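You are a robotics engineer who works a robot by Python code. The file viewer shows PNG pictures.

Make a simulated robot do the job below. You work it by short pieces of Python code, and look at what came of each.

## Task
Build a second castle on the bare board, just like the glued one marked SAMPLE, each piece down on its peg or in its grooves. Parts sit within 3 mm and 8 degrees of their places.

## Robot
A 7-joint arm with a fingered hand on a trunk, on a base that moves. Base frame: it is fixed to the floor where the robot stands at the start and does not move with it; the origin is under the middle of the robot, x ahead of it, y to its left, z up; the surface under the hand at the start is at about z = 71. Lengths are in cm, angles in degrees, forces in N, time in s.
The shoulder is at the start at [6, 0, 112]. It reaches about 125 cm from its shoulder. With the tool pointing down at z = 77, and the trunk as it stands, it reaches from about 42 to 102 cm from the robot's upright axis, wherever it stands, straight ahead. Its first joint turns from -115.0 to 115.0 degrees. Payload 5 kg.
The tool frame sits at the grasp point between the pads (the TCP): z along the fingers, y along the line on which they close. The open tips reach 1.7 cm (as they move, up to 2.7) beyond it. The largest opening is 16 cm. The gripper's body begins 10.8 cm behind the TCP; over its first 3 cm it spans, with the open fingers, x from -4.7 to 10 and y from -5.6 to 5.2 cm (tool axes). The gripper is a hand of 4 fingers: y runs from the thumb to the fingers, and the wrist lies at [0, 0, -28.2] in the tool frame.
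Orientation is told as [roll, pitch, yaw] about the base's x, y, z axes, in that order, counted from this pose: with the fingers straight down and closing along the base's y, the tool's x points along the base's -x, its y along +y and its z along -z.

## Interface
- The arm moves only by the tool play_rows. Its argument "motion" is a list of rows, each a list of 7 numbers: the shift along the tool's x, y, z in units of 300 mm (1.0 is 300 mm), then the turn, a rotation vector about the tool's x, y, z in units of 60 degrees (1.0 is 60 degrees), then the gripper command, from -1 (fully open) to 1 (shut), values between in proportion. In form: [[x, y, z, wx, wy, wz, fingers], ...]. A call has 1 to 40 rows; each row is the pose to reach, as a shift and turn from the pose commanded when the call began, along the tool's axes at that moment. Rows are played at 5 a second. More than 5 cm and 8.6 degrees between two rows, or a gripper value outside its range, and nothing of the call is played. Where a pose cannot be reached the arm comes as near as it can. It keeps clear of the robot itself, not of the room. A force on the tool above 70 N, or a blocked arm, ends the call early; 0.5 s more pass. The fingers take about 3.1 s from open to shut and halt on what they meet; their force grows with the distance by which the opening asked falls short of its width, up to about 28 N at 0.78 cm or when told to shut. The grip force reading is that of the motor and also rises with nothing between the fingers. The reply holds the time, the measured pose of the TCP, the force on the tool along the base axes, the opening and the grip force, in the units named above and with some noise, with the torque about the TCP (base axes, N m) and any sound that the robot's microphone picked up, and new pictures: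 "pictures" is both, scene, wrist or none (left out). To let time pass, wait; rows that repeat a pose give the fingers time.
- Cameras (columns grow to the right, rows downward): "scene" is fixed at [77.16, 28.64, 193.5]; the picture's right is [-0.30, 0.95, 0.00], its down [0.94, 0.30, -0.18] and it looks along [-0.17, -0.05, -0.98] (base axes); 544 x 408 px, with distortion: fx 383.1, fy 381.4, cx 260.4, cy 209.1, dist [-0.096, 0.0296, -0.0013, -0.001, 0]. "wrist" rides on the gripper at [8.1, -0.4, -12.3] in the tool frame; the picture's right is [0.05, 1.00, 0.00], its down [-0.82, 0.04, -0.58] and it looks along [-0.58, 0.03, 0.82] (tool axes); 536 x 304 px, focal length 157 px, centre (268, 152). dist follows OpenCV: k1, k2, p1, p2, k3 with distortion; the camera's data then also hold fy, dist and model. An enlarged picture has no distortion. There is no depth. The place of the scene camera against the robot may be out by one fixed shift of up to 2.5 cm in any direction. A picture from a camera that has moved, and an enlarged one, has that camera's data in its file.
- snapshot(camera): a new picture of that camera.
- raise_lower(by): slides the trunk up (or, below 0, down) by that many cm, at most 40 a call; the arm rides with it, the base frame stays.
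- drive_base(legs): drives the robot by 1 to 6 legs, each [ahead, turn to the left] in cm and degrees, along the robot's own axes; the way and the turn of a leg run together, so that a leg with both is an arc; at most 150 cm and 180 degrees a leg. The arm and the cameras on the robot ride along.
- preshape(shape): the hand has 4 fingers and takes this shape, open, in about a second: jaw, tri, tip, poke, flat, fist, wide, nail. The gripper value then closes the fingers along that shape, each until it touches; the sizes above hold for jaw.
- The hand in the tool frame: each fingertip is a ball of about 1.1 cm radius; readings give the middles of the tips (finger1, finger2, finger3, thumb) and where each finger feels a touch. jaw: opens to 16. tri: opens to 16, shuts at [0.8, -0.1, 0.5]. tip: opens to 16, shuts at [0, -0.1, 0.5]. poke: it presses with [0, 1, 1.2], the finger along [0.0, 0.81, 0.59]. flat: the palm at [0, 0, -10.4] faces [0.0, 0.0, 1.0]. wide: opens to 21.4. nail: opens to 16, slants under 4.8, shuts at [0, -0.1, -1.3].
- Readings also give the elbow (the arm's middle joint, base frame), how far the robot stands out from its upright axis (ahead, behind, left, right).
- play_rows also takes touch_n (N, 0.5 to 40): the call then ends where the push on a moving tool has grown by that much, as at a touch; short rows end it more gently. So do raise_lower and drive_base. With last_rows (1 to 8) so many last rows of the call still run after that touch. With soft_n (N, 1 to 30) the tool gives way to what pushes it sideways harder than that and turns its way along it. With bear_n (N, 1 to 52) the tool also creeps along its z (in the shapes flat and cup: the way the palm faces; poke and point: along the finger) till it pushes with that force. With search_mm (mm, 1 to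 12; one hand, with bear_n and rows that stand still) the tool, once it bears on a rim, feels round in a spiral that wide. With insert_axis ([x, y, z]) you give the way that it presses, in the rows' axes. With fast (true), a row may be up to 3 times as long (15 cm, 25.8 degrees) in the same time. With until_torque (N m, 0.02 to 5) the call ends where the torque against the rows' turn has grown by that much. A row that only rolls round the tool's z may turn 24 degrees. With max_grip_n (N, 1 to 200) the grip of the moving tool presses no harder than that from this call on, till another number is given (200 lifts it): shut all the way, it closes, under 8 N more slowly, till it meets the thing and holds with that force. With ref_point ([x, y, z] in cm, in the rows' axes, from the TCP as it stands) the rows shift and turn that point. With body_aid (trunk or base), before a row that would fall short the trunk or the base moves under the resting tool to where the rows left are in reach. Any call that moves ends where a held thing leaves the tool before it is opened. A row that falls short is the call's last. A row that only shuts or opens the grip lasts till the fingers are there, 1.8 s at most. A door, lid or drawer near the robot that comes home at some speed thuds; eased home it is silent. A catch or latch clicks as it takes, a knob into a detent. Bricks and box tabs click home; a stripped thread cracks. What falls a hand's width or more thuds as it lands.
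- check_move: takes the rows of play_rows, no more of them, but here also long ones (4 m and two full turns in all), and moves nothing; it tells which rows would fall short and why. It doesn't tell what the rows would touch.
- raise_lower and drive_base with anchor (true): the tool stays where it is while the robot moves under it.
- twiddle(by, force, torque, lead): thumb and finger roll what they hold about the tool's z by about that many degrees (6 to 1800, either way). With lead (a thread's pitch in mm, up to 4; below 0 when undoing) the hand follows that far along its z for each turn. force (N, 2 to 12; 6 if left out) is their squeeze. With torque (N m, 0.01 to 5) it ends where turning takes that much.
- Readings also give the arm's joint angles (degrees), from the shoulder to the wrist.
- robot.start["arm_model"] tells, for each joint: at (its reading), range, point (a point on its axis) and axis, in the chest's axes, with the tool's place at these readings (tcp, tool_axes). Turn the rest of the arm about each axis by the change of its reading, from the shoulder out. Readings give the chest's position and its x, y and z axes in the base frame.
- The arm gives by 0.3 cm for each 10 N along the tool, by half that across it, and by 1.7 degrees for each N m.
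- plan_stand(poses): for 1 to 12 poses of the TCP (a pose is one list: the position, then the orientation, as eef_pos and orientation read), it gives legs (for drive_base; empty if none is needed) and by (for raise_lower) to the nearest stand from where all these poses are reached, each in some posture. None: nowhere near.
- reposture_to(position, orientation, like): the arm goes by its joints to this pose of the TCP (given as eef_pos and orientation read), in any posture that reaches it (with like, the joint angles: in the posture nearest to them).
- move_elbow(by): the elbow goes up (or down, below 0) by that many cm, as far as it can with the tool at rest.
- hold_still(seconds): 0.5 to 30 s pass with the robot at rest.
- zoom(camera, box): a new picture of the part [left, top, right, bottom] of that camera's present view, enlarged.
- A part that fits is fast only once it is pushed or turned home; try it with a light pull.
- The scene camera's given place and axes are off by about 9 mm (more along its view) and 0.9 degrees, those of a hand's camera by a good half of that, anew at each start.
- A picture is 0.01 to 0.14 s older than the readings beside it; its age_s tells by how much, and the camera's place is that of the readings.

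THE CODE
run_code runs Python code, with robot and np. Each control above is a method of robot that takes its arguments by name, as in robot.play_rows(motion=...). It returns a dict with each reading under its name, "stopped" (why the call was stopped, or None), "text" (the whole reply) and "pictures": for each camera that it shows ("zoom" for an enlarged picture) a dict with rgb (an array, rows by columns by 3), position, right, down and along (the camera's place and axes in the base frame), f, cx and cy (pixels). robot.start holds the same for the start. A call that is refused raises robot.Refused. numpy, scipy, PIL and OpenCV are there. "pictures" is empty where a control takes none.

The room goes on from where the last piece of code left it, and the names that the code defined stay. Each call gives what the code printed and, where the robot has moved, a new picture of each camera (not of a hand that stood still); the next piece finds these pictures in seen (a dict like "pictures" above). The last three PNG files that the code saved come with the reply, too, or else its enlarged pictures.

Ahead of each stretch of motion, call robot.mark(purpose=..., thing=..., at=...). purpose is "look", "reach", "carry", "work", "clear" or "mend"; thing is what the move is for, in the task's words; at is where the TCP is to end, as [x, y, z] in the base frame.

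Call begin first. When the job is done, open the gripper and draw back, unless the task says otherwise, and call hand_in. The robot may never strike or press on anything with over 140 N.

Request:
begin()

```text
The code runs in /workdir/runs/start0.
t: 0.0
eef_pos: [61.98, 35.22, 97.26]
orientation: [-0.1, -0.1, 0.0]
force: [0.1, 0.7, -0.7]
moment: [0.01, -0.03, 0.0]
width: 15.99
grasp_force: 0.1
shape: jaw
fingertips: [[3.07, 9.03, 0.75], [-0.01, 9.04, 0.71], [-2.98, 8.97, 0.72], [0.02, -9.16, 0.39]]
joint angles: [-24.8, 30.5, 9.7, 101.8, -6.7, 48.2, -52.4]
elbow: [31.79, 12.82, 152.93]
trunk travel left (down, up): [-47.5, 51.5]
robot x, y, heading: [-0.01, 0.11, -0.2]
stands out: [68.7, 31.0, 45.4, 35.0]
chest position: [-0.03, 0.02, 112.01]
chest axes: [[1.0, 0.0, -0.0001], [0.0, 1.0, -0.0002], [0.0001, 0.0002, 1.0]]
at 0 s; pictures: scene, wrist
```

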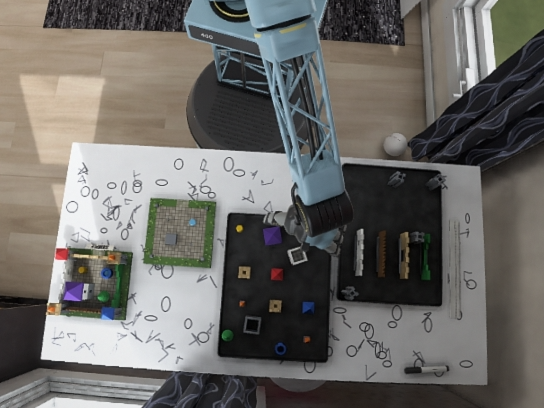

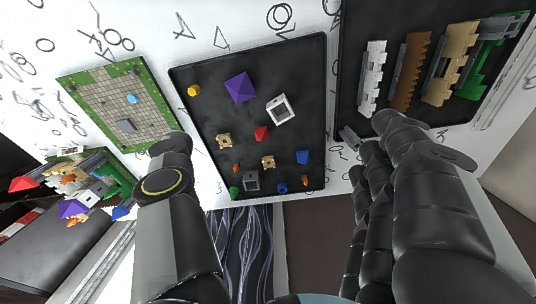

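```python
import json
print({k:v for k,v in robot.start.items() if k not in('pictures','text')})
for k,p in robot.start['pictures'].items():
    print(k,{a:b for a,b in p.items() if a!='rgb'})
z1=robot.zoom(camera='scene',box=[35,230,145,330])
z2=robot.zoom(camera='scene',box=[130,185,230,280])
z3=robot.zoom(camera='scene',box=[205,200,345,370])
print(z1['pictures']['zoom']['rgb'].shape,{a:b for a,b in z1['pictures']['zoom'].items() if a!='rgb'})
print(z1['text'])
```

```text
{'stopped': None, 't': 0.0, 'eef_pos': [61.98, 35.22, 97.26], 'orientation': [-0.1, -0.1, 0.0], 'force': [0.1, 0.7, -0.7], 'moment': [0.01, -0.03, 0.0], 'width': 15.99, 'grasp_force': 0.1, 'shape': 'jaw', 'fingertips': [[3.07, 9.03, 0.75], [-0.01, 9.04, 0.71], [-2.98, 8.97, 0.72], [0.02, -9.16, 0.39]], 'joint angles': [-24.8, 30.5, 9.7, 101.8, -6.7, 48.2, -52.4], 'elbow': [31.79, 12.82, 152.93], 'trunk travel left (down, up)': [-47.5, 51.5], 'robot x, y, heading': [-0.01, 0.11, -0.2], 'stands out': [68.7, 31.0, 45.4, 35.0], 'chest position': [-0.03, 0.02, 112.01], 'chest axes': [[1.0, 0.0, -0.0001], [0.0, 1.0, -0.0002], [0.0001, 0.0002, 1.0]], 'arm_model': {'at': [-24.82, 30.46, 9.67, 101.84, -6.66, 48.22, -52.38], 'range': [[-112.0, 112.0], [-18.0, 155.0], [-147.0, 147.0], [2.0, 147.0], [-164.0, 164.0], [-115.0, 115.0], [-172.0, 172.0]], 'point': [[5.99, -0.02, -9.99], [5.99, -0.02, 0.01], [12.88, 3.16, 12.92], [31.99, 12.79, 40.88], [43.28, 20.85, 34.26], [61.81, 35.1, 13.4], [61.82, 35.09, 6.4]], 'axis': [[0.0001, 0.0002, -1.0], [-0.4197, 0.9076, 0.0002], [0.4601, 0.2126, 0.862], [-0.5452, 0.834, 0.0853], [0.5915, 0.4548, -0.6659], [-0.6105, 0.792, -0.0013], [0.0012, -0.0007, -1.0]], 'slides': [False, False, False, False, False, False, False], 'tcp': [61.84, 35.08, -14.77], 'tool_axes': [[-1.0,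 0.0, -0.0012], [0.0, 1.0, -0.0007], [0.0012, -0.0007, -1.0]]}}
scene {'position': array([ 77.16,  28.64, 193.5 ]), 'right': array([-0.3044,  0.9525,  0.    ]), 'down': array([ 0.9378,  0.2997, -0.1756]), 'along': array([-0.1672, -0.0534, -0.9845]), 'f': 383.1, 'cx': 260.4, 'cy': 209.1, 'fy': 381.4, 'dist': array([-0.096 ,  0.0296, -0.0013, -0.001 ,  0.    ]), 'model': 'radial', 'age_s': 0.051}
wrist {'position': array([ 53.59,  34.75, 109.45]), 'right': array([-5.130e-02,  9.987e-01, -9.000e-04]), 'down': array([0.814 , 0.0424, 0.5793]), 'along': array([ 0.5786,  0.029 , -0.8151]), 'f': 156.6, 'cx': 268.0, 'cy': 152.0, 'age_s': 0.042}
(410, 544, 3) {'position': array([ 77.16,  28.64, 193.5 ]), 'right': array([-0.3044,  0.9525,  0.    ]), 'down': array([ 0.9378,  0.2997, -0.1756]), 'along': array([-0.1672, -0.0534, -0.9845]), 'f': 1487.8, 'cx': 953.1, 'cy': -82.5, 'age_s': 0.051}
3.88 times; it has an f, cx and cy of its own
at 0 s; pictures: 002_zoom.png, 003_zoom.png, 004_zoom.png
```

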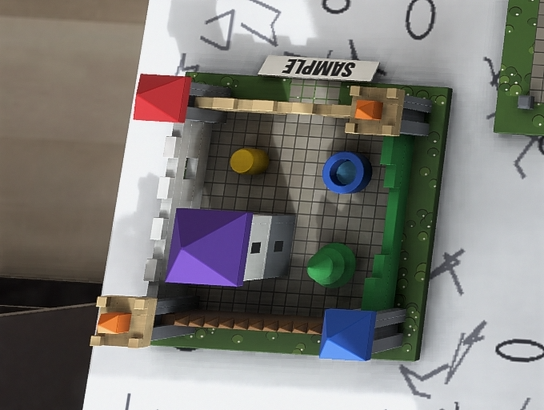

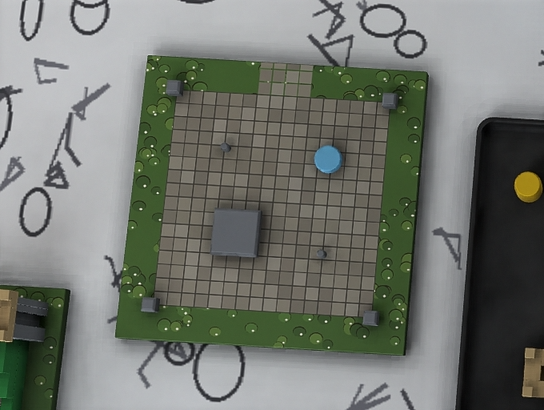

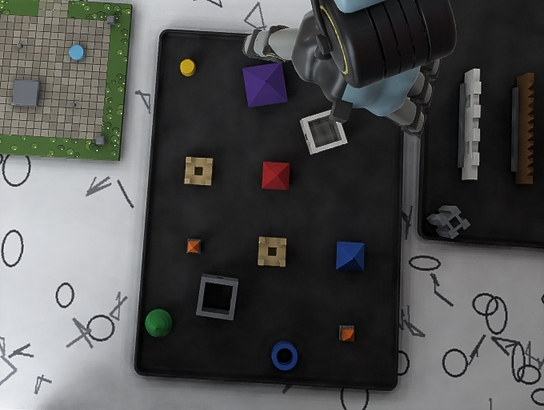

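```python
z=robot.zoom(camera='scene',box=[330,155,450,310])
z=robot.zoom(camera='scene',box=[45,240,105,290])
z=robot.zoom(camera='scene',box=[80,240,140,290])
```

```text
at 0 s; pictures: 005_zoom.png, 006_zoom.png, 007_zoom.png
```

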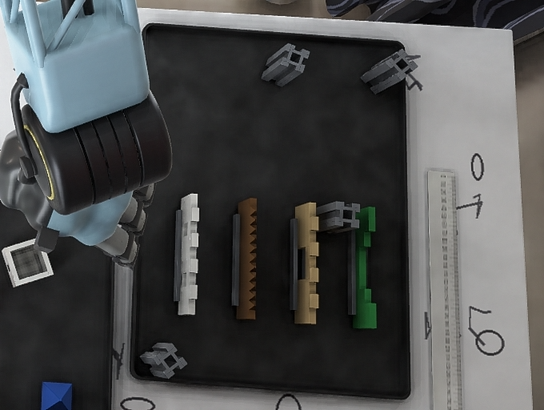

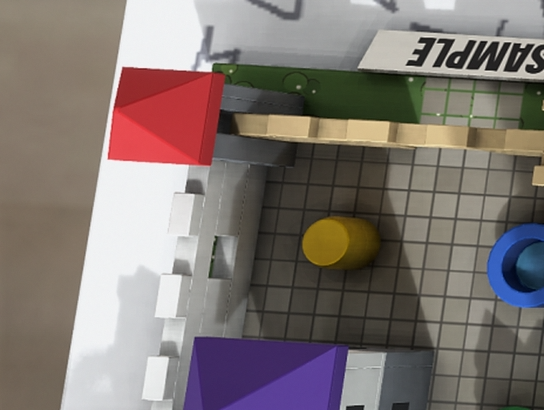

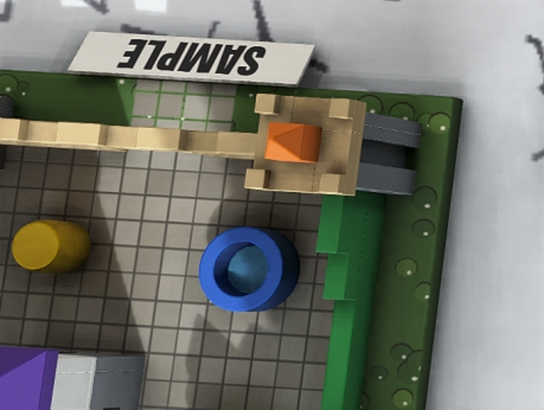

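```python
z=robot.zoom(camera='scene',box=[40,275,110,330])
z=robot.zoom(camera='scene',box=[80,275,140,325])
z=robot.zoom(camera='wrist',box=[0,135,150,235])
```

```text
at 0 s; pictures: 008_zoom.png, 009_zoom.png, 010_zoom.png
```

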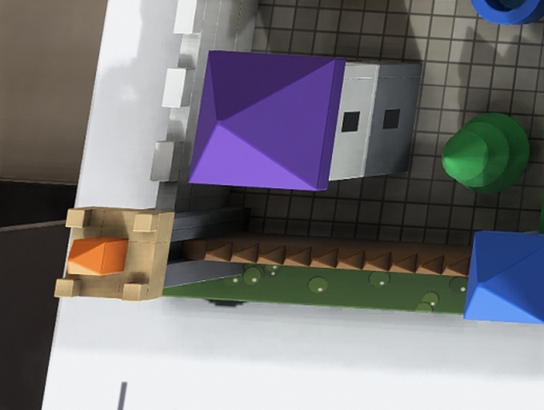

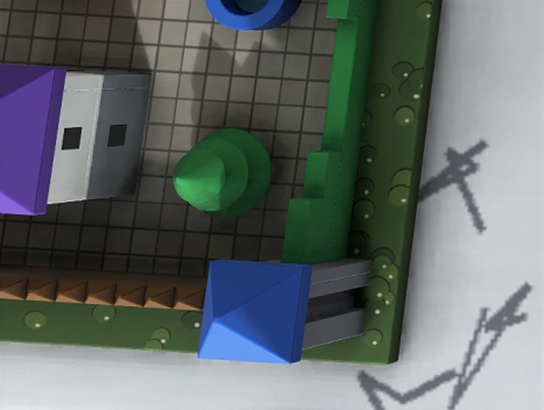

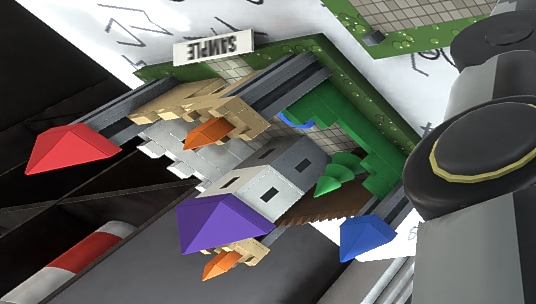

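```python
z=robot.zoom(camera='wrist',box=[345,0,535,125])
z=robot.zoom(camera='wrist',box=[180,60,330,205])
z=robot.zoom(camera='wrist',box=[50,45,190,160])
```

```text
at 0 s; pictures: 011_zoom.png, 012_zoom.png, 013_zoom.png
```

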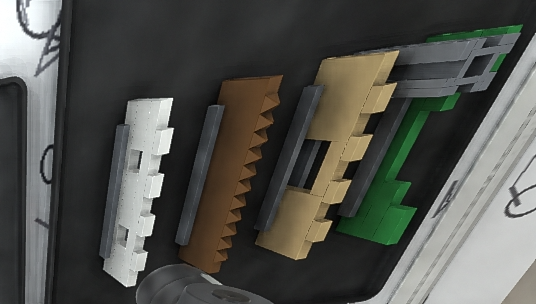

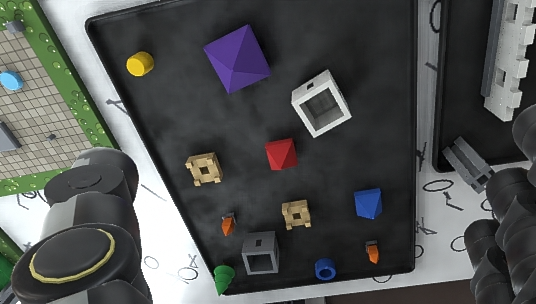

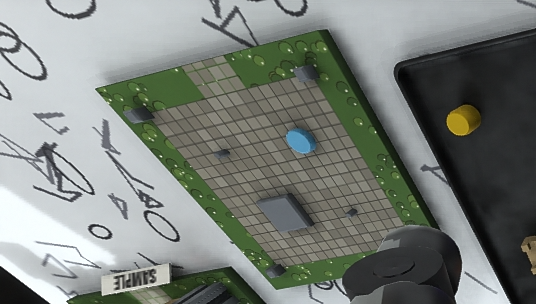

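```python
import cv2, pickle, os
from PIL import Image, ImageDraw
from scipy.spatial.transform import Rotation as Rot
from scipy.optimize import least_squares
np.set_printoptions(precision=3,suppress=True,linewidth=160)
def ray(p,u,v):
    u=np.asarray(u,float);v=np.asarray(v,float)
    x=(u-p['cx'])/p['f'];y=(v-p['cy'])/p.get('fy',p['f'])
    d=x[...,None]*p['right']+y[...,None]*p['down']+p['along']
    return d
def hit(p,u,v,z):
    d=ray(p,u,v);t=(z-p['position'][2])/d[...,2]
    return p['position']+t[...,None]*d
def proj(p,X):
    d=np.asarray(X,float)-p['position']
    M=np.array([p['right'],p['down'],p['along']]).T
    c=d@np.linalg.inv(M).T
    return np.stack([p['cx']+p['f']*c[...,0]/c[...,2],p['cy']+p.get('fy',p['f'])*c[...,1]/c[...,2]],-1)
def zoom(cam,box):
    return robot.zoom(camera=cam,box=[float(b) for b in box])['pictures']['zoom']
def mosaic(cam,box,scale=6):
    W,H=(544,408) if cam=='scene' else (536,304)
    bw,bh=W/scale,H/scale
    l,t,r,b=box
    nx=max(1,int(np.ceil((r-l-bw)/(bw*0.85)))+1);ny=max(1,int(np.ceil((b-t-bh)/(bh*0.85)))+1)
    xs=np.linspace(l,max(l,r-bw),nx);ys=np.linspace(t,max(t,b-bh),ny)
    tiles=[zoom(cam,[x,y,x+bw,y+bh]) for y in ys for x in xs]
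    f=np.mean([q['f'] for q in tiles])
    x0=min(-q['cx']/q['f'] for q in tiles);x1=max((q['rgb'].shape[1]-q['cx'])/q['f'] for q in tiles)
    y0=min(-q['cy']/q['f'] for q in tiles);y1=max((q['rgb'].shape[0]-q['cy'])/q['f'] for q in tiles)
    out={k:tiles[0][k] for k in('position','right','down','along')}
    for k in('position','right','down','along'): out[k]=np.mean([q[k] for q in tiles],0)
    out.update(f=f,cx=-x0*f,cy=-y0*f)
    w,h=int((x1-x0)*f),int((y1-y0)*f)
    acc=np.zeros((h,w,3),np.float32);ws=np.zeros((h,w),np.float32)
    for q in tiles:
        s=f/q['f'];M=np.array([[s,0,out['cx']-s*q['cx']],[0,s,out['cy']-s*q['cy']]])
        hh,ww=q['rgb'].shape[:2]
        wt=np.minimum.outer(np.minimum(np.arange(hh)+1,hh-np.arange(hh)),np.minimum(np.arange(ww)+1,ww-np.arange(ww))).astype(np.float32)
        wt=np.clip(wt-2,0,20)
        a=cv2.warpAffine(q['rgb'].astype(np.float32),M,(w,h),flags=cv2.INTER_CUBIC,borderMode=cv2.BORDER_REPLICATE);b_=cv2.warpAffine(wt,M,(w,h))
        acc+=a*b_[...,None];ws+=b_
    out['rgb']=np.clip(acc/np.maximum(ws,1e-6)[...,None],0,255).astype(np.uint8)
    return out
def crop(p,box,s=1.0,gamma=1.0):
    l,t,r,b=box
    M=np.array([[s,0,-l*s],[0,s,-t*s]],float)
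    im=cv2.warpAffine(p['rgb'],M,(int((r-l)*s),int((b-t)*s)),flags=cv2.INTER_CUBIC)
    if gamma!=1: im=(255*(im/255.)**gamma).astype(np.uint8)
    q=dict(p);q.update(rgb=im,f=p['f']*s,cx=(p['cx']-l)*s,cy=(p['cy']-t)*s)
    if 'fy' in q:q['fy']=p['fy']*s
    return q
def save(p,name,grid=0):
    im=(p['rgb'] if isinstance(p,dict) else p).copy()
    if grid:
        for x in range(0,im.shape[1],grid):
            cv2.line(im,(x,0),(x,8),(255,255,0),1);cv2.putText(im,str(x),(x+2,20),0,0.4,(255,255,0),1)
        for y in range(0,im.shape[0],grid):
            cv2.line(im,(0,y),(8,y),(255,255,0),1);cv2.putText(im,str(y),(10,y+4),0,0.4,(255,255,0),1)
    Image.fromarray(im).save(name)
S0=mosaic('scene',[35,150,470,375])
print(S0['rgb'].shape,{k:v for k,v in S0.items() if k!='rgb'})
W0=mosaic('wrist',[0,0,536,240])
print(W0['rgb'].shape,{k:v for k,v in W0.items() if k!='rgb'})
pickle.dump((S0,W0),open('m0.pkl','wb'))
save(S0,'S0.png',100);save(W0,'W0.png',100)
```

```text
(1362, 2620, 3) {'position': array([ 77.16,  28.64, 193.5 ]), 'right': array([-0.304,  0.953,  0.   ]), 'down': array([ 0.938,  0.3  , -0.176]), 'along': array([-0.167, -0.053, -0.985]), 'f': np.float64(2200.15), 'cx': np.float64(1356.6560799542574), 'cy': np.float64(356.9516844053679)}
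(1439, 3214, 3) {'position': array([ 53.59,  34.75, 109.45]), 'right': array([-0.051,  0.999, -0.001]), 'down': array([0.814, 0.042, 0.579]), 'along': array([ 0.579,  0.029, -0.815]), 'f': np.float64(939.1285714285715), 'cx': np.float64(1607.2797318863709), 'cy': np.float64(911.5247923322685)}
at 0 s; pictures: none, as the robot has not moved
```

View /workdir/runs/start0/S0.png

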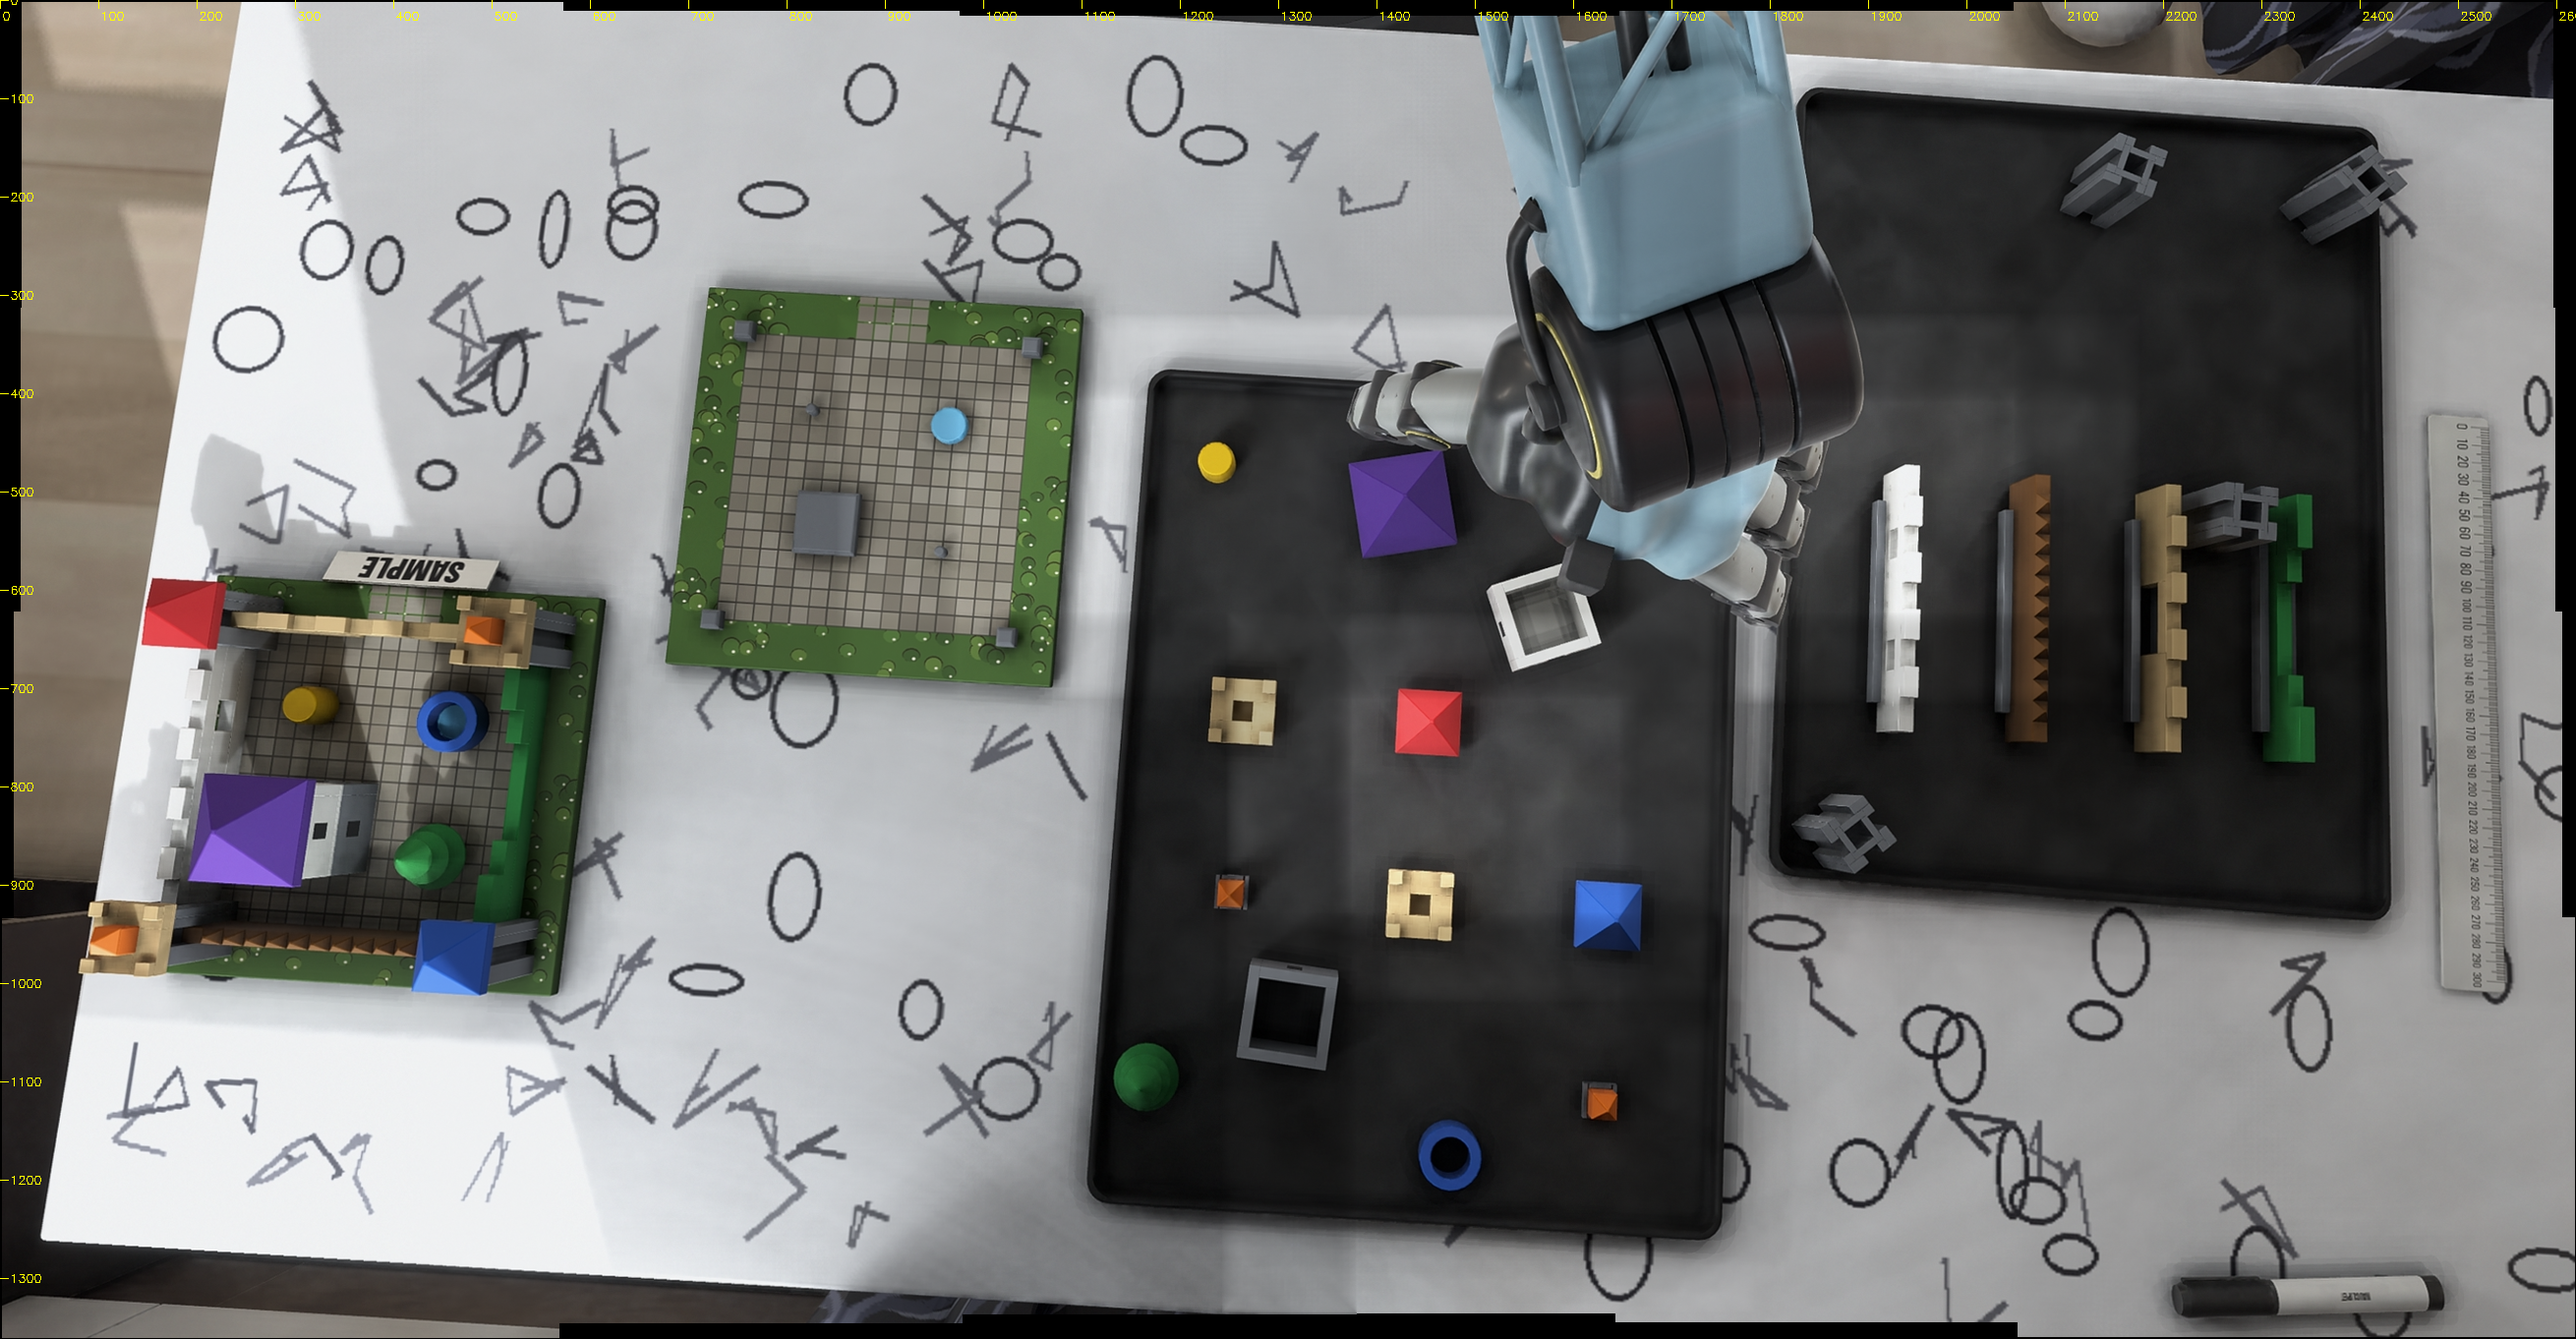

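View /workdir/runs/start0/W0.png

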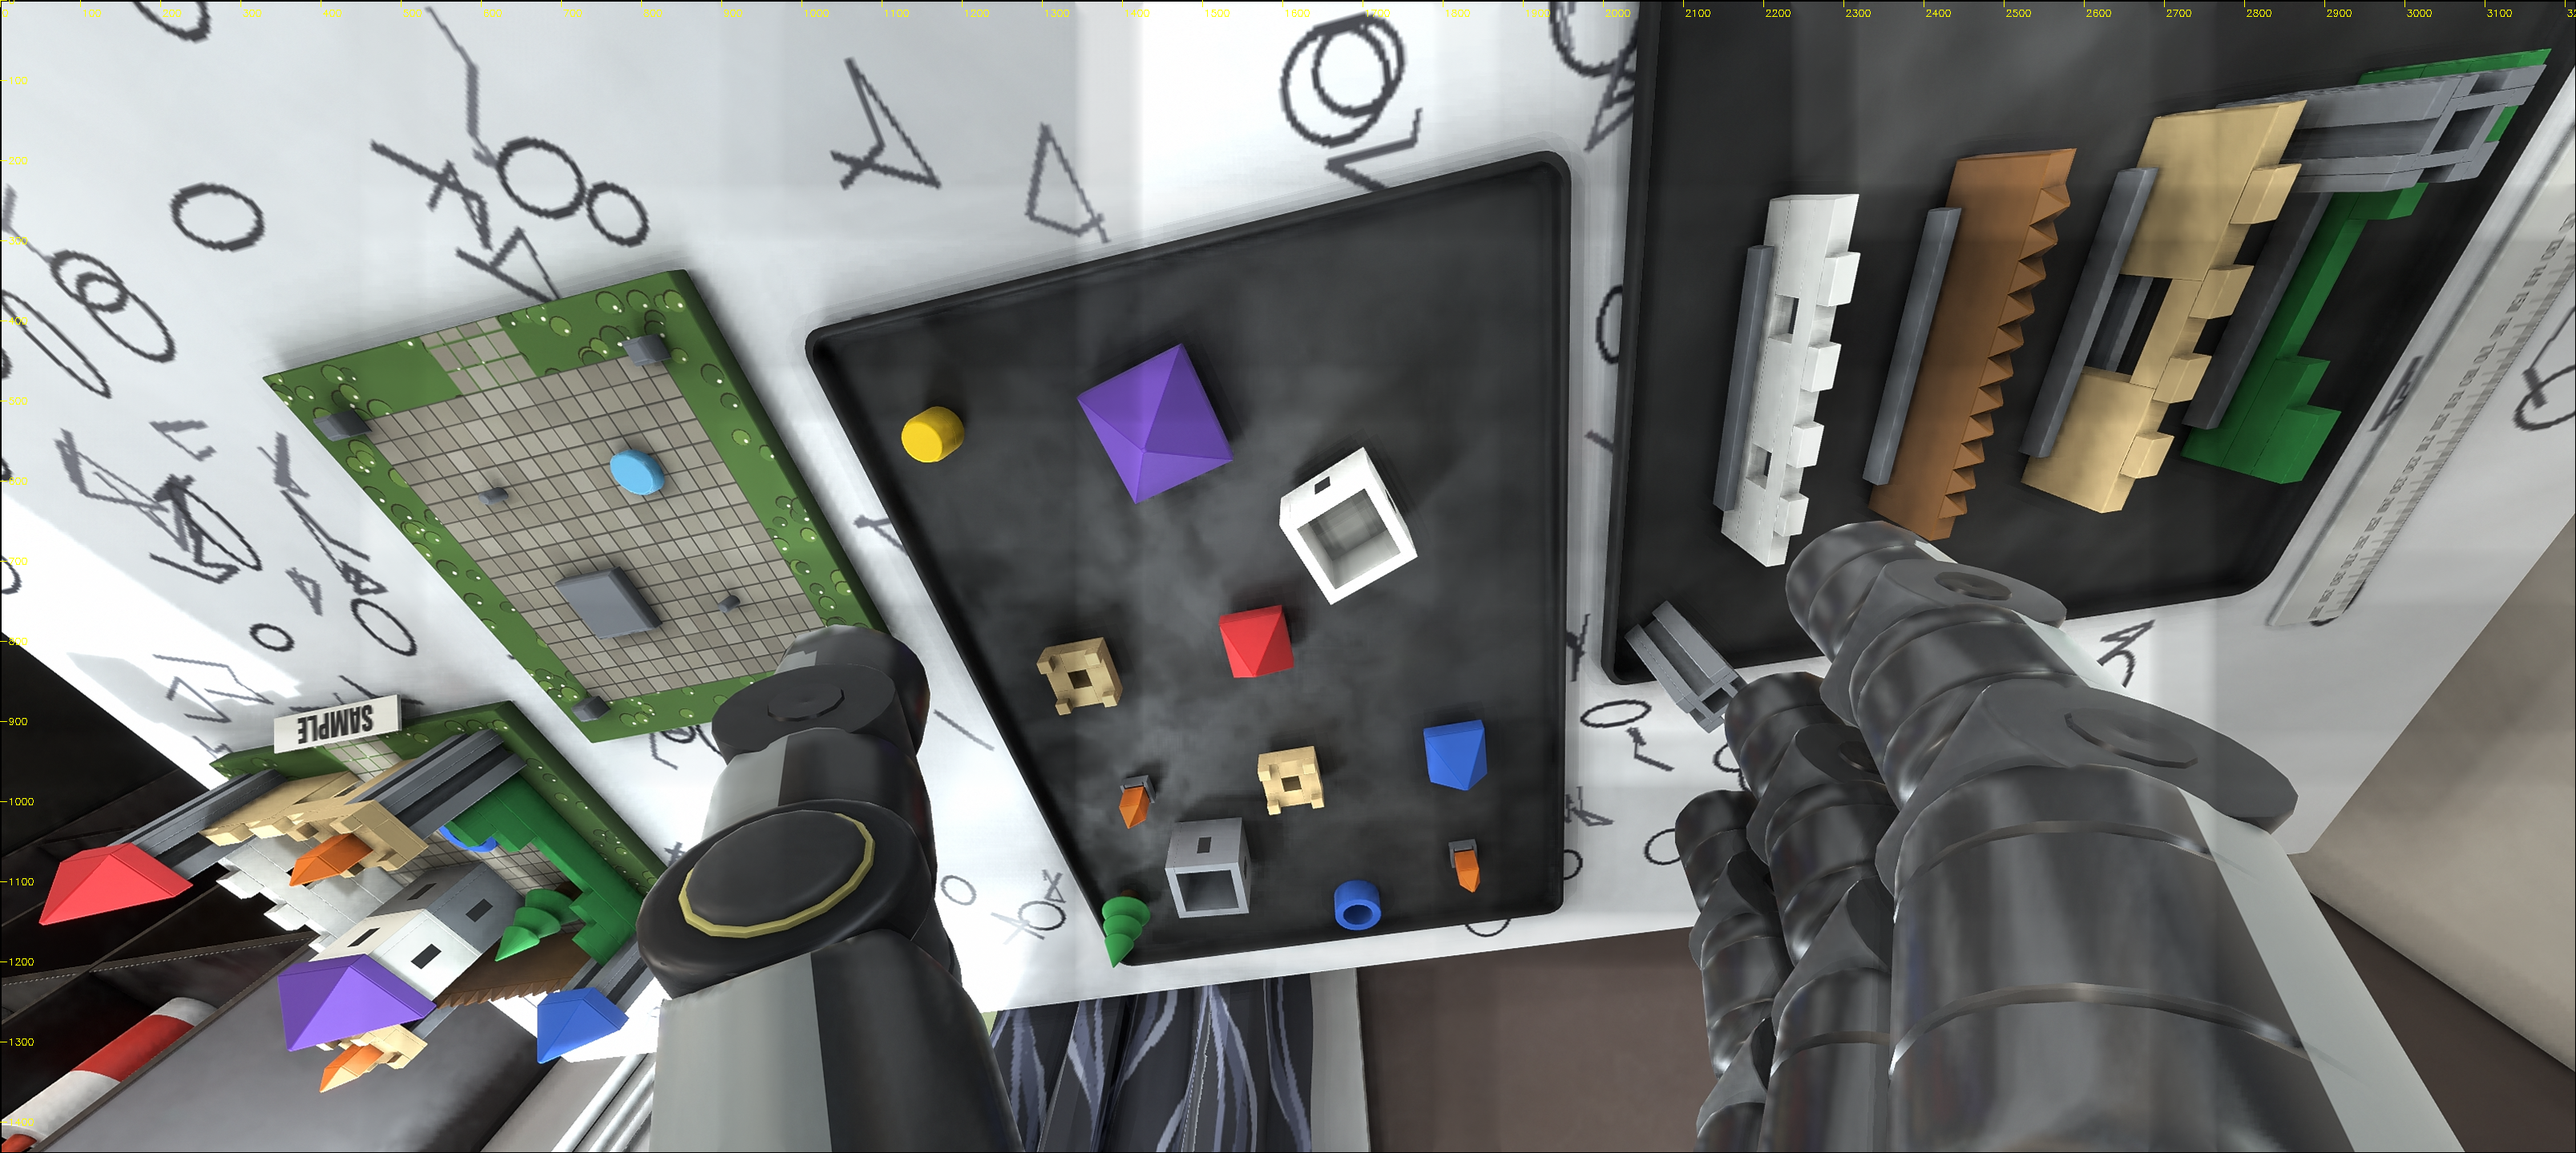

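```python
def tile(ims,cols,pad=4):
    h=max(i.shape[0] for i in ims);w=max(i.shape[1] for i in ims)
    rows=int(np.ceil(len(ims)/cols))
    o=np.full((rows*(h+pad),cols*(w+pad),3),255,np.uint8)
    for k,i in enumerate(ims):
        r,c=divmod(k,cols);o[r*(h+pad):r*(h+pad)+i.shape[0],c*(w+pad):c*(w+pad)+i.shape[1]]=i
    return o
def cg(p,box,s=3,gamma=1.0,step=20):
    q=crop(p,box,s,gamma);im=q['rgb'].copy();l,t,r,b=box
    for x in range(int(np.ceil(l/step))*step,int(r),step):
        X=int(round((x-l)*s));cv2.line(im,(X,0),(X,6),(255,255,0),1);cv2.putText(im,str(x),(X-12,17),0,0.33,(255,255,0),1)
    for y in range(int(np.ceil(t/step))*step,int(b),step):
        Y=int(round((y-t)*s));cv2.line(im,(0,Y),(6,Y),(255,255,0),1);cv2.putText(im,str(y),(8,Y+4),0,0.33,(255,255,0),1)
    return im
ims=[cg(S0,[2080,120,2240,250],3.5,0.6),cg(S0,[2310,130,2470,260],3.5,0.6),cg(S0,[2190,465,2350,595],3.5,0.6),cg(S0,[1800,785,1960,915],3.5,0.6)]
save(tile(ims,2),'a.png')
print(os.getcwd())
```

```text
/workdir/runs/start0
at 0 s; pictures: a.png
```

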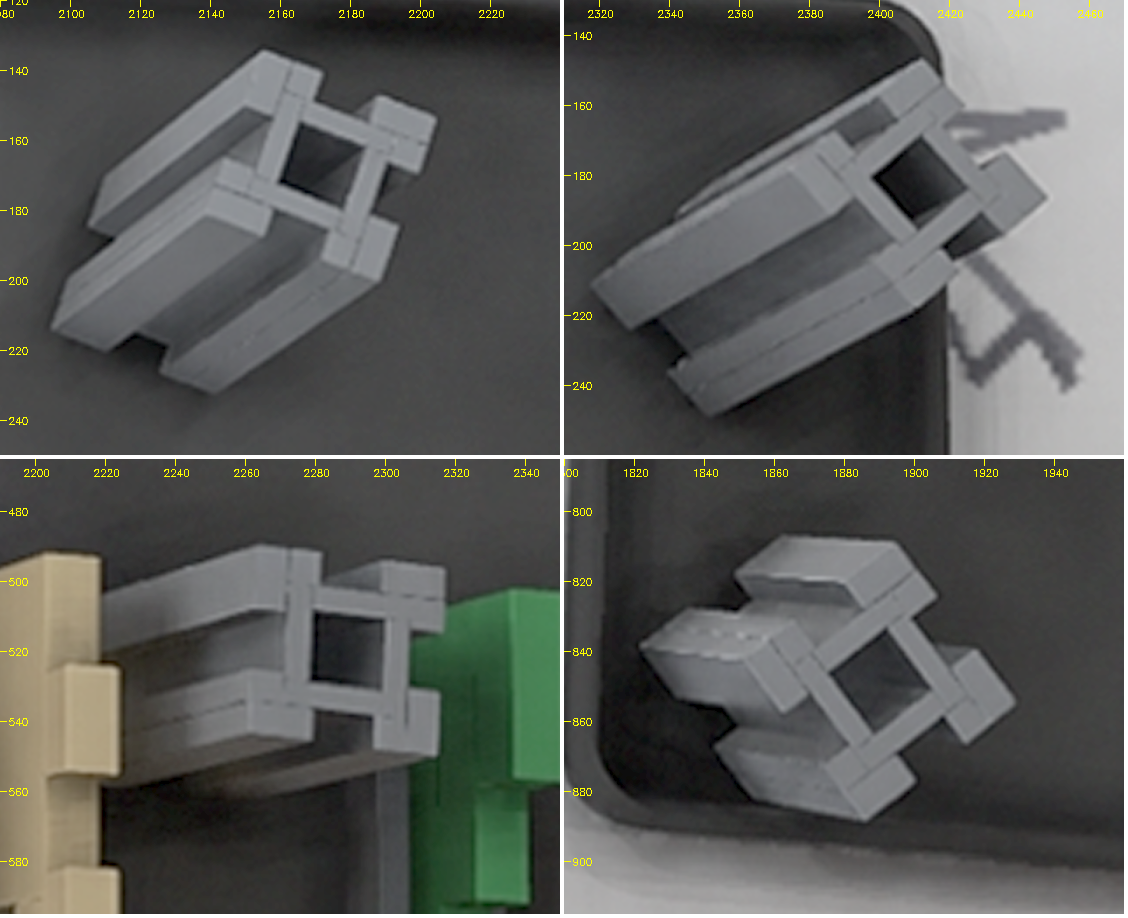

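```python
def ortho(p,z,xr,yr,res=0.05):
    xs=np.arange(xr[0],xr[1],res);ys=np.arange(yr[0],yr[1],res)
    X,Y=np.meshgrid(xs,ys,indexing='ij')
    P=np.stack([X,Y,np.full_like(X,z)],-1)
    uv=proj(p,P).astype(np.float32)
    behind=((P-p['position'])@p['along'])<1
    uv[behind]=-10
    return cv2.remap(p['rgb'],uv[...,0],uv[...,1],cv2.INTER_LINEAR)
for nm,uv in dict(board=(890,495),sample=(400,800),tree=(1165,1095),well=(1475,1175),t2=(2350,220),t4=(1865,845)).items():
    print(nm,hit(S0,*uv,71))
a=ortho(S0,71,(25,105),(-40,95),0.12);b=ortho(W0,71,(25,105),(-40,95),0.12)
save(((a.astype(int)+b)//2).astype(np.uint8),'a.png')
```

```text
board [71.771 -0.477 71.   ]
sample [ 95.658 -20.272  71.   ]
tree [97.577 24.433 71.   ]
well [96.427 41.39  71.   ]
t2 [31.484 73.684 71.   ]
t4 [73.629 56.547 71.   ]
at 0 s; pictures: a.png
```

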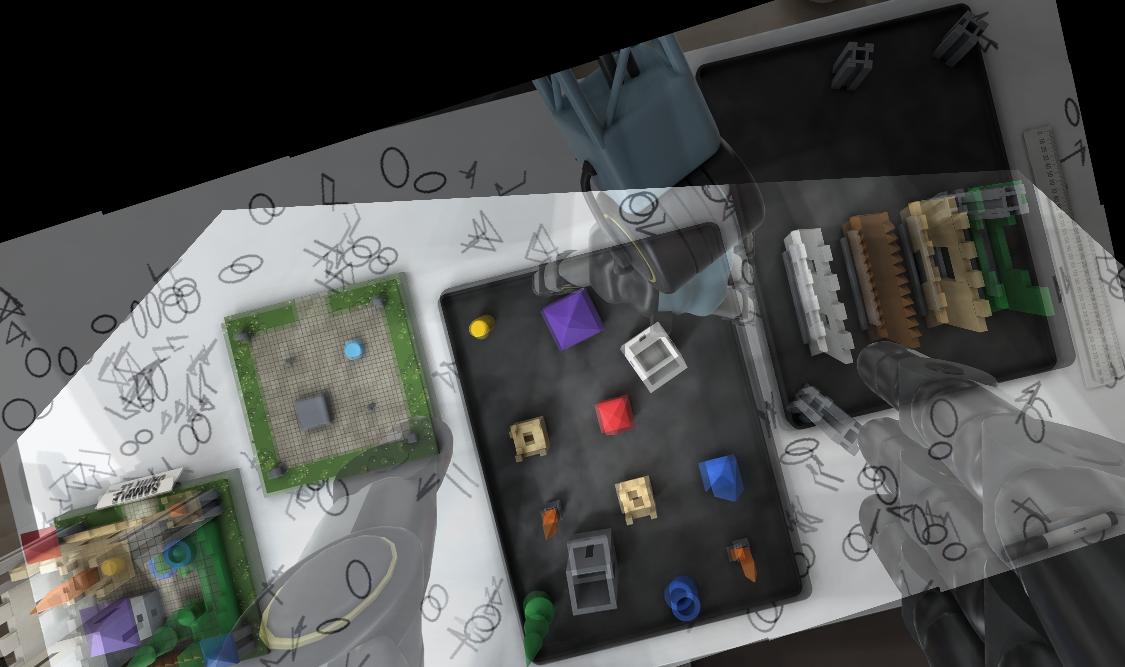

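```python
rs=[robot.snapshot(camera='wrist') for i in range(8)]
print(rs[0].keys())
print(rs[0]['text'])
print(np.array([np.r_[r['pictures']['wrist']['position'],r['pictures']['wrist']['right'],r['pictures']['wrist']['along']] for r in rs]))
def gray(im): return cv2.cvtColor(im,cv2.COLOR_RGB2GRAY).astype(np.float32)
def prep(im):
    g=gray(im);return g/(cv2.GaussianBlur(g,(0,0),20)+5)
def match_plane(pa,pb,z,xr,yr,maskfun=None,res=0.05,half=1.3,search=1.8,step=1.5,thr=0.8,white=True):
    A=ortho(pa,z,xr,yr,res);B=ortho(pb,z,xr,yr,res)
    a=prep(A);b=prep(B);h=int(half/res);s=int(search/res)
    ga=gray(A)
    pts=cv2.goodFeaturesToTrack(cv2.GaussianBlur(a,(0,0),2),1500,0.02,int(step/res),blockSize=15)
    out=[]
    if pts is None: return np.zeros((0,4))
    for (c,r) in pts[:,0].astype(int):
        if r-h-s<0 or c-h-s<0 or r+h+s>=a.shape[0] or c+h+s>=a.shape[1]: continue
        X=np.array([xr[0]+r*res,yr[0]+c*res,z])
        if maskfun is not None and not maskfun(X): continue
        pa_=A[r-h:r+h+1,c-h:c+h+1].astype(int)
        if (pa_.sum(-1)==0).any(): continue
        if white and (np.percentile(pa_.min(-1),45)<110 or np.percentile(pa_.max(-1)-pa_.min(-1),99)>28): continue
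        R=cv2.matchTemplate(b[r-h-s:r+h+s+1,c-h-s:c+h+s+1],a[r-h:r+h+1,c-h:c+h+1],cv2.TM_CCOEFF_NORMED)
        _,m,_,(j,i)=cv2.minMaxLoc(R)
        if m<thr or i in(0,2*s) or j in(0,2*s): continue
        di=(R[i-1,j]-R[i+1,j])/(2*(R[i-1,j]-2*R[i,j]+R[i+1,j]));dj=(R[i,j-1]-R[i,j+1])/(2*(R[i,j-1]-2*R[i,j]+R[i,j+1]))
        Y=X+np.array([(i+di-s)*res,(j+dj-s)*res,0])
        out.append(np.r_[proj(pa,X),proj(pb,Y)])
    return np.array(out).reshape(-1,4)
m=match_plane(S0,W0,71,(40,108),(-35,95),search=2.5,thr=0.7)
print(len(m))
d=hit(W0,m[:,2],m[:,3],71)-hit(S0,m[:,0],m[:,1],71)
print(np.c_[hit(S0,m[:,0],m[:,1],71)[:,:2],d[:,:2]])
```

```text
dict_keys(['stopped', 'text', 'taken', 'pictures'])
taken
[[ 53.59   34.75  109.45   -0.051   0.999  -0.001   0.579   0.029  -0.815]
 [ 53.59   34.75  109.45   -0.051   0.999  -0.001   0.579   0.029  -0.815]
 [ 53.59   34.75  109.45   -0.051   0.999  -0.001   0.579   0.029  -0.815]
 [ 53.59   34.75  109.45   -0.051   0.999  -0.001   0.579   0.029  -0.815]
 [ 53.59   34.75  109.45   -0.051   0.999  -0.001   0.579   0.029  -0.815]
 [ 53.59   34.75  109.45   -0.051   0.999  -0.001   0.579   0.029  -0.815]
 [ 53.59   34.75  109.45   -0.051   0.999  -0.001   0.579   0.029  -0.815]
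 [ 53.59   34.75  109.45   -0.051   0.999  -0.001   0.579   0.029  -0.815]]
78
[[ 62.35   58.     -2.294   2.444]
 [ 61.3   -20.3    -1.138   1.65 ]
 [ 60.9   -18.4    -1.125   1.579]
 [ 80.05   53.9    -1.1     0.675]
 [ 65.2   -22.9    -1.215   1.708]
 [ 79.3    57.     -1.089   0.664]
 [ 74.05  -25.     -1.331   1.753]
 [ 74.    -22.25   -1.309   1.681]
 [ 70.45  -22.85   -1.258   1.691]
 [ 75.1   -16.05   -1.304   1.52 ]
 [ 57.75    0.85   -1.059   1.154]
 [ 72.8   -23.75   -1.296   1.713]
 [ 73.4    83.65   -1.044   0.852]
 [ 55.55    4.85   -1.05    1.083]
 [ 56.55   -0.35   -1.06    1.182]
 [ 80.8    56.65   -1.086   0.664]
 [ 55.2     1.1    -1.046   1.154]
 [ 56.9     3.9    -1.06    1.087]
 [ 56.1    -1.95   -1.056   1.197]
 [ 71.5   -25.     -1.296   1.748]
 [ 98.45   18.1    -1.326   0.808]
 [ 78.55  -24.     -1.375   1.706]
 [ 57.35  -10.2    -1.084   1.386]
 [ 73.75  -17.25   -1.277   1.531]
 [ 81.95   57.85   -1.085   0.655]
 [ 54.85   19.2    -1.052   0.85 ]
 [ 69.85   13.75    1.802   0.85 ]
 [ 70.4   -27.95   -1.282   1.837]
 [ 54.15   17.25   -1.047   0.869]
 [ 58.15  -13.55   -1.089   1.474]
 [ 54.7    15.6    -1.049   0.89 ]
 [ 66.9   -21.55   -1.23    1.654]
 [102.25   15.7    -1.354   0.834]
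 [ 55.85   23.25   -1.066   0.801]
 [ 72.95   81.9    -1.04    0.845]
 [100.8    15.3    -1.354   0.851]
 [ 76.2   -17.8    -1.307   1.538]
 [ 75.    -19.85   -1.308   1.612]
 [ 68.7   -26.7    -1.248   1.809]
 [ 84.55   16.4    -2.244  -0.208]
 [ 69.85   12.05   -1.187   0.907]
 [ 69.5   -17.45   -1.247   1.542]
 [ 83.75   60.4    -1.058   0.693]
 [ 53.1    24.2    -1.039   0.794]
 [ 79.25  -17.1    -1.371   1.522]
 [ 99.25   11.95   -1.366   0.888]
 [ 73.45  -15.6    -1.287   1.494]
 [ 88.65   56.6    -1.062   0.683]
 [ 82.95  -28.55   -1.451   1.833]
 [ 58.4    -2.15   -1.096   1.194]
 [ 73.95  -27.4    -1.339   1.793]
 [ 54.95   -3.5    -1.041   1.236]
 [ 70.35  -26.4    -1.274   1.798]
 [ 51.4    16.85   -0.971   0.908]
 [ 86.4    -5.5    -1.378   1.218]
 [ 81.05  -28.8    -1.43    1.837]
 [ 56.95    6.3    -1.06    1.046]
 [ 67.85  -16.9    -1.241   1.538]
 [ 76.1     6.95   -1.553   0.091]
 [ 74.4     4.55   -0.572   0.334]
 [100.5    13.7    -1.349   0.876]
 [ 70.55    3.6    -0.622   0.345]
 [ 71.9     6.     -0.598   0.347]
 [ 66.55   -1.7    -0.677   0.348]
 [ 71.3    14.2     0.425   0.494]
 [ 68.1     5.15   -0.649   0.352]
 [ 66.95  -15.65   -1.199   1.507]
 [ 72.6     4.05   -0.592   0.344]
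 [ 77.5     0.8    -0.538   0.327]
 [103.05   17.1    -1.351   0.858]
 [ 76.9   -20.65   -1.32    1.608]
 [ 76.85    3.15   -0.541   0.334]
 [ 69.4    -0.95   -0.641   0.345]
 [ 69.95    5.3    -0.627   0.35 ]
 [ 73.9     6.5    -0.576   0.344]
 [ 75.25    2.75   -0.563   0.333]
 [103.9    14.1    -1.394   0.847]
 [ 58.35   89.1    -1.014   1.184]]
at 0 s; pictures: none, as the robot has not moved
```

```python
def axes(p):
    M=np.array([p['right'],p['down'],p['along']]).T
    U,_,Vt=np.linalg.svd(M);return U@Vt
R0=np.diag([-1.,1,-1])
def toolR(o): return Rot.from_euler('xyz',o,degrees=True).as_matrix()@R0
def toolO(R): return Rot.from_matrix(R@R0.T).as_euler('xyz',degrees=True)
CAL=dict(s=np.zeros(6),w=np.zeros(6),zt=71.0,zb=72.0,v={})
def cal(p,C=None):
    C=C or CAL
    q=dict(p);M=axes(p)
    if p['kind']=='scene':
        c=C['s'];pos=p['position']+c[:3];M=Rot.from_rotvec(np.radians(c[3:])).as_matrix()@M
    else:
        c=C['w'];pos=p['position']+M@c[:3];M=M@Rot.from_rotvec(np.radians(c[3:])).as_matrix()
        e=C['v'].get(p.get('id'))
        if e is not None:
            pos=pos+e[:3];M=Rot.from_rotvec(np.radians(e[3:])).as_matrix()@M
    q.update(position=pos,right=M[:,0],down=M[:,1],along=M[:,2]);return q
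S0['kind']='scene';S0['id']='S0';W0['kind']='wrist';W0['id']='W0'
VIEWS={'S0':S0,'W0':W0}
OBS=[] # (ida,idb,plane,matches)
def BA(verbose=True,extra=None):
    ids=sorted({i for o in OBS for i in o[:2] if VIEWS[i]['kind']=='wrist'})
    def unpack(x):
        return dict(s=x[:6],w=x[6:12],zt=x[12],zb=x[13],v={i:x[14+6*k:20+6*k] for k,i in enumerate(ids)})
    def res(x,parts=False):
        C=unpack(x);P={i:cal({k:v for k,v in VIEWS[i].items() if k!='rgb'},C) for i in set(ids)|{o[0] for o in OBS}}
        r=[]
        for a,b,pl,m in OBS:
            z=C[pl]
            d=(hit(P[a],m[:,0],m[:,1],z)-hit(P[b],m[:,2],m[:,3],z))[:,:2]
            r.append(d)
        if parts: return r
        rr=[]
        for d in r:
            n=np.linalg.norm(d,axis=1,keepdims=True)/0.02
            w=np.sqrt(np.log1p(n**2+1e-12)/(n**2+1e-12))
            rr.append((d/0.02*w*min(1,np.sqrt(25/len(d)))).ravel())
        pr=[C['s'][:3]/1.5,C['s'][3:]/0.7,C['w'][:3]/0.35,C['w'][3:]/0.4,[(C['zt']-70.8)/1.0],[(C['zb']-C['zt']-1)/1.0]]
        for i in ids: pr+= [C['v'][i][:3]/0.03,C['v'][i][3:]/0.06]
        if extra: pr.append(extra(C))
        return np.concatenate(rr+pr)
    x0=np.r_[CAL['s'],CAL['w'],CAL['zt'],CAL['zb'],np.concatenate([CAL['v'].get(i,np.zeros(6)) for i in ids])]
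    s=least_squares(res,x0,method='trf',max_nfev=60)
    CAL.update(unpack(s.x))
    if verbose:
        sd=np.sqrt(np.diag(np.linalg.inv(s.jac.T@s.jac)))
        print('scene',CAL['s'],'+-',sd[:6]);print('wrist',CAL['w'],'+-',sd[6:12]);print('zt,zb',s.x[12:14],sd[12:14])
        for o,d in list(zip(OBS,res(s.x,True)))[-8:]: print(o[:3],len(d),'med',np.median(np.linalg.norm(d,axis=1)).round(4),CAL['v'].get(o[1]))
P=hit(S0,m[:,0],m[:,1],71)
good=(d[:,0]<-0.9)&(d[:,0]>-1.5)&(d[:,1]>0.6)
OBS=[('S0','W0','zt',m[good])]
CAL['s'][:2]=[-1.1,0.8]
BA()
S=cal(S0);W=cal(W0)
mb=match_plane(S,W,72,(58,86),(-14,14),search=0.6,thr=0.7,white=False,half=1.0)
X=hit(S,mb[:,0],mb[:,1],72)
def tri(*obs):
    A=np.zeros((3,3));b=np.zeros(3);L=[]
    for p,u,v in obs:
        d=ray(p,u,v);d=d/np.linalg.norm(d);Q=np.eye(3)-np.outer(d,d);A+=Q;b+=Q@p['position'];L.append((Q,p['position']))
    X=np.linalg.solve(A,b);return X,max(np.linalg.norm(Q@(X-o)) for Q,o in L)
zz=np.array([tri((S,*k[:2]),(W,*k[2:]))[0][2] for k in mb]);print(np.sort(zz))
save(cg(S0,[60,540,640,1030],2.4,0.75,20),'a.png')
save(cg(W0,[30,850,850,1380],1.7,0.75,40),'b.png')
```

```text
scene [ 0.03   0.138 -0.368  0.132  0.598  0.022] +- [0.556 0.452 1.246 0.137 0.159 0.349]
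wrist [-0.007  0.019 -0.03   0.337 -0.308 -0.206] +- [0.341 0.335 0.329 0.068 0.209 0.285]
zt,zb [70.676 71.676] [0.641 1.188]
('S0', 'W0', 'zt') 61 med 0.0138 [-0.    -0.     0.    -0.009  0.007 -0.   ]
[71.798 71.812 71.859 71.868 71.872 71.875 71.876 71.879 71.88  71.887 71.888 71.888 71.888 71.889 71.889 71.889 71.889 71.889 71.889 71.89  71.89  71.89
 71.89  71.89  71.89  71.89  71.89  71.891 71.891 71.891 71.891 71.891 71.891 71.891 71.892 71.892 71.893 71.894 71.894 71.894 71.894 71.895 71.895 71.895
 71.896 71.897 71.897 71.897 71.897 71.898 71.898 71.898 71.898 71.898 71.899 71.899 71.899 71.899 71.9   71.9   71.9   71.9   71.9   71.9   71.9   71.901
 71.901 71.901 71.901 71.902 71.902 71.902 71.903 71.903 71.903 71.904 71.904 71.904 71.906 71.906 71.907 71.907 71.909 72.644]
at 0 s; pictures: a.png, b.png
```

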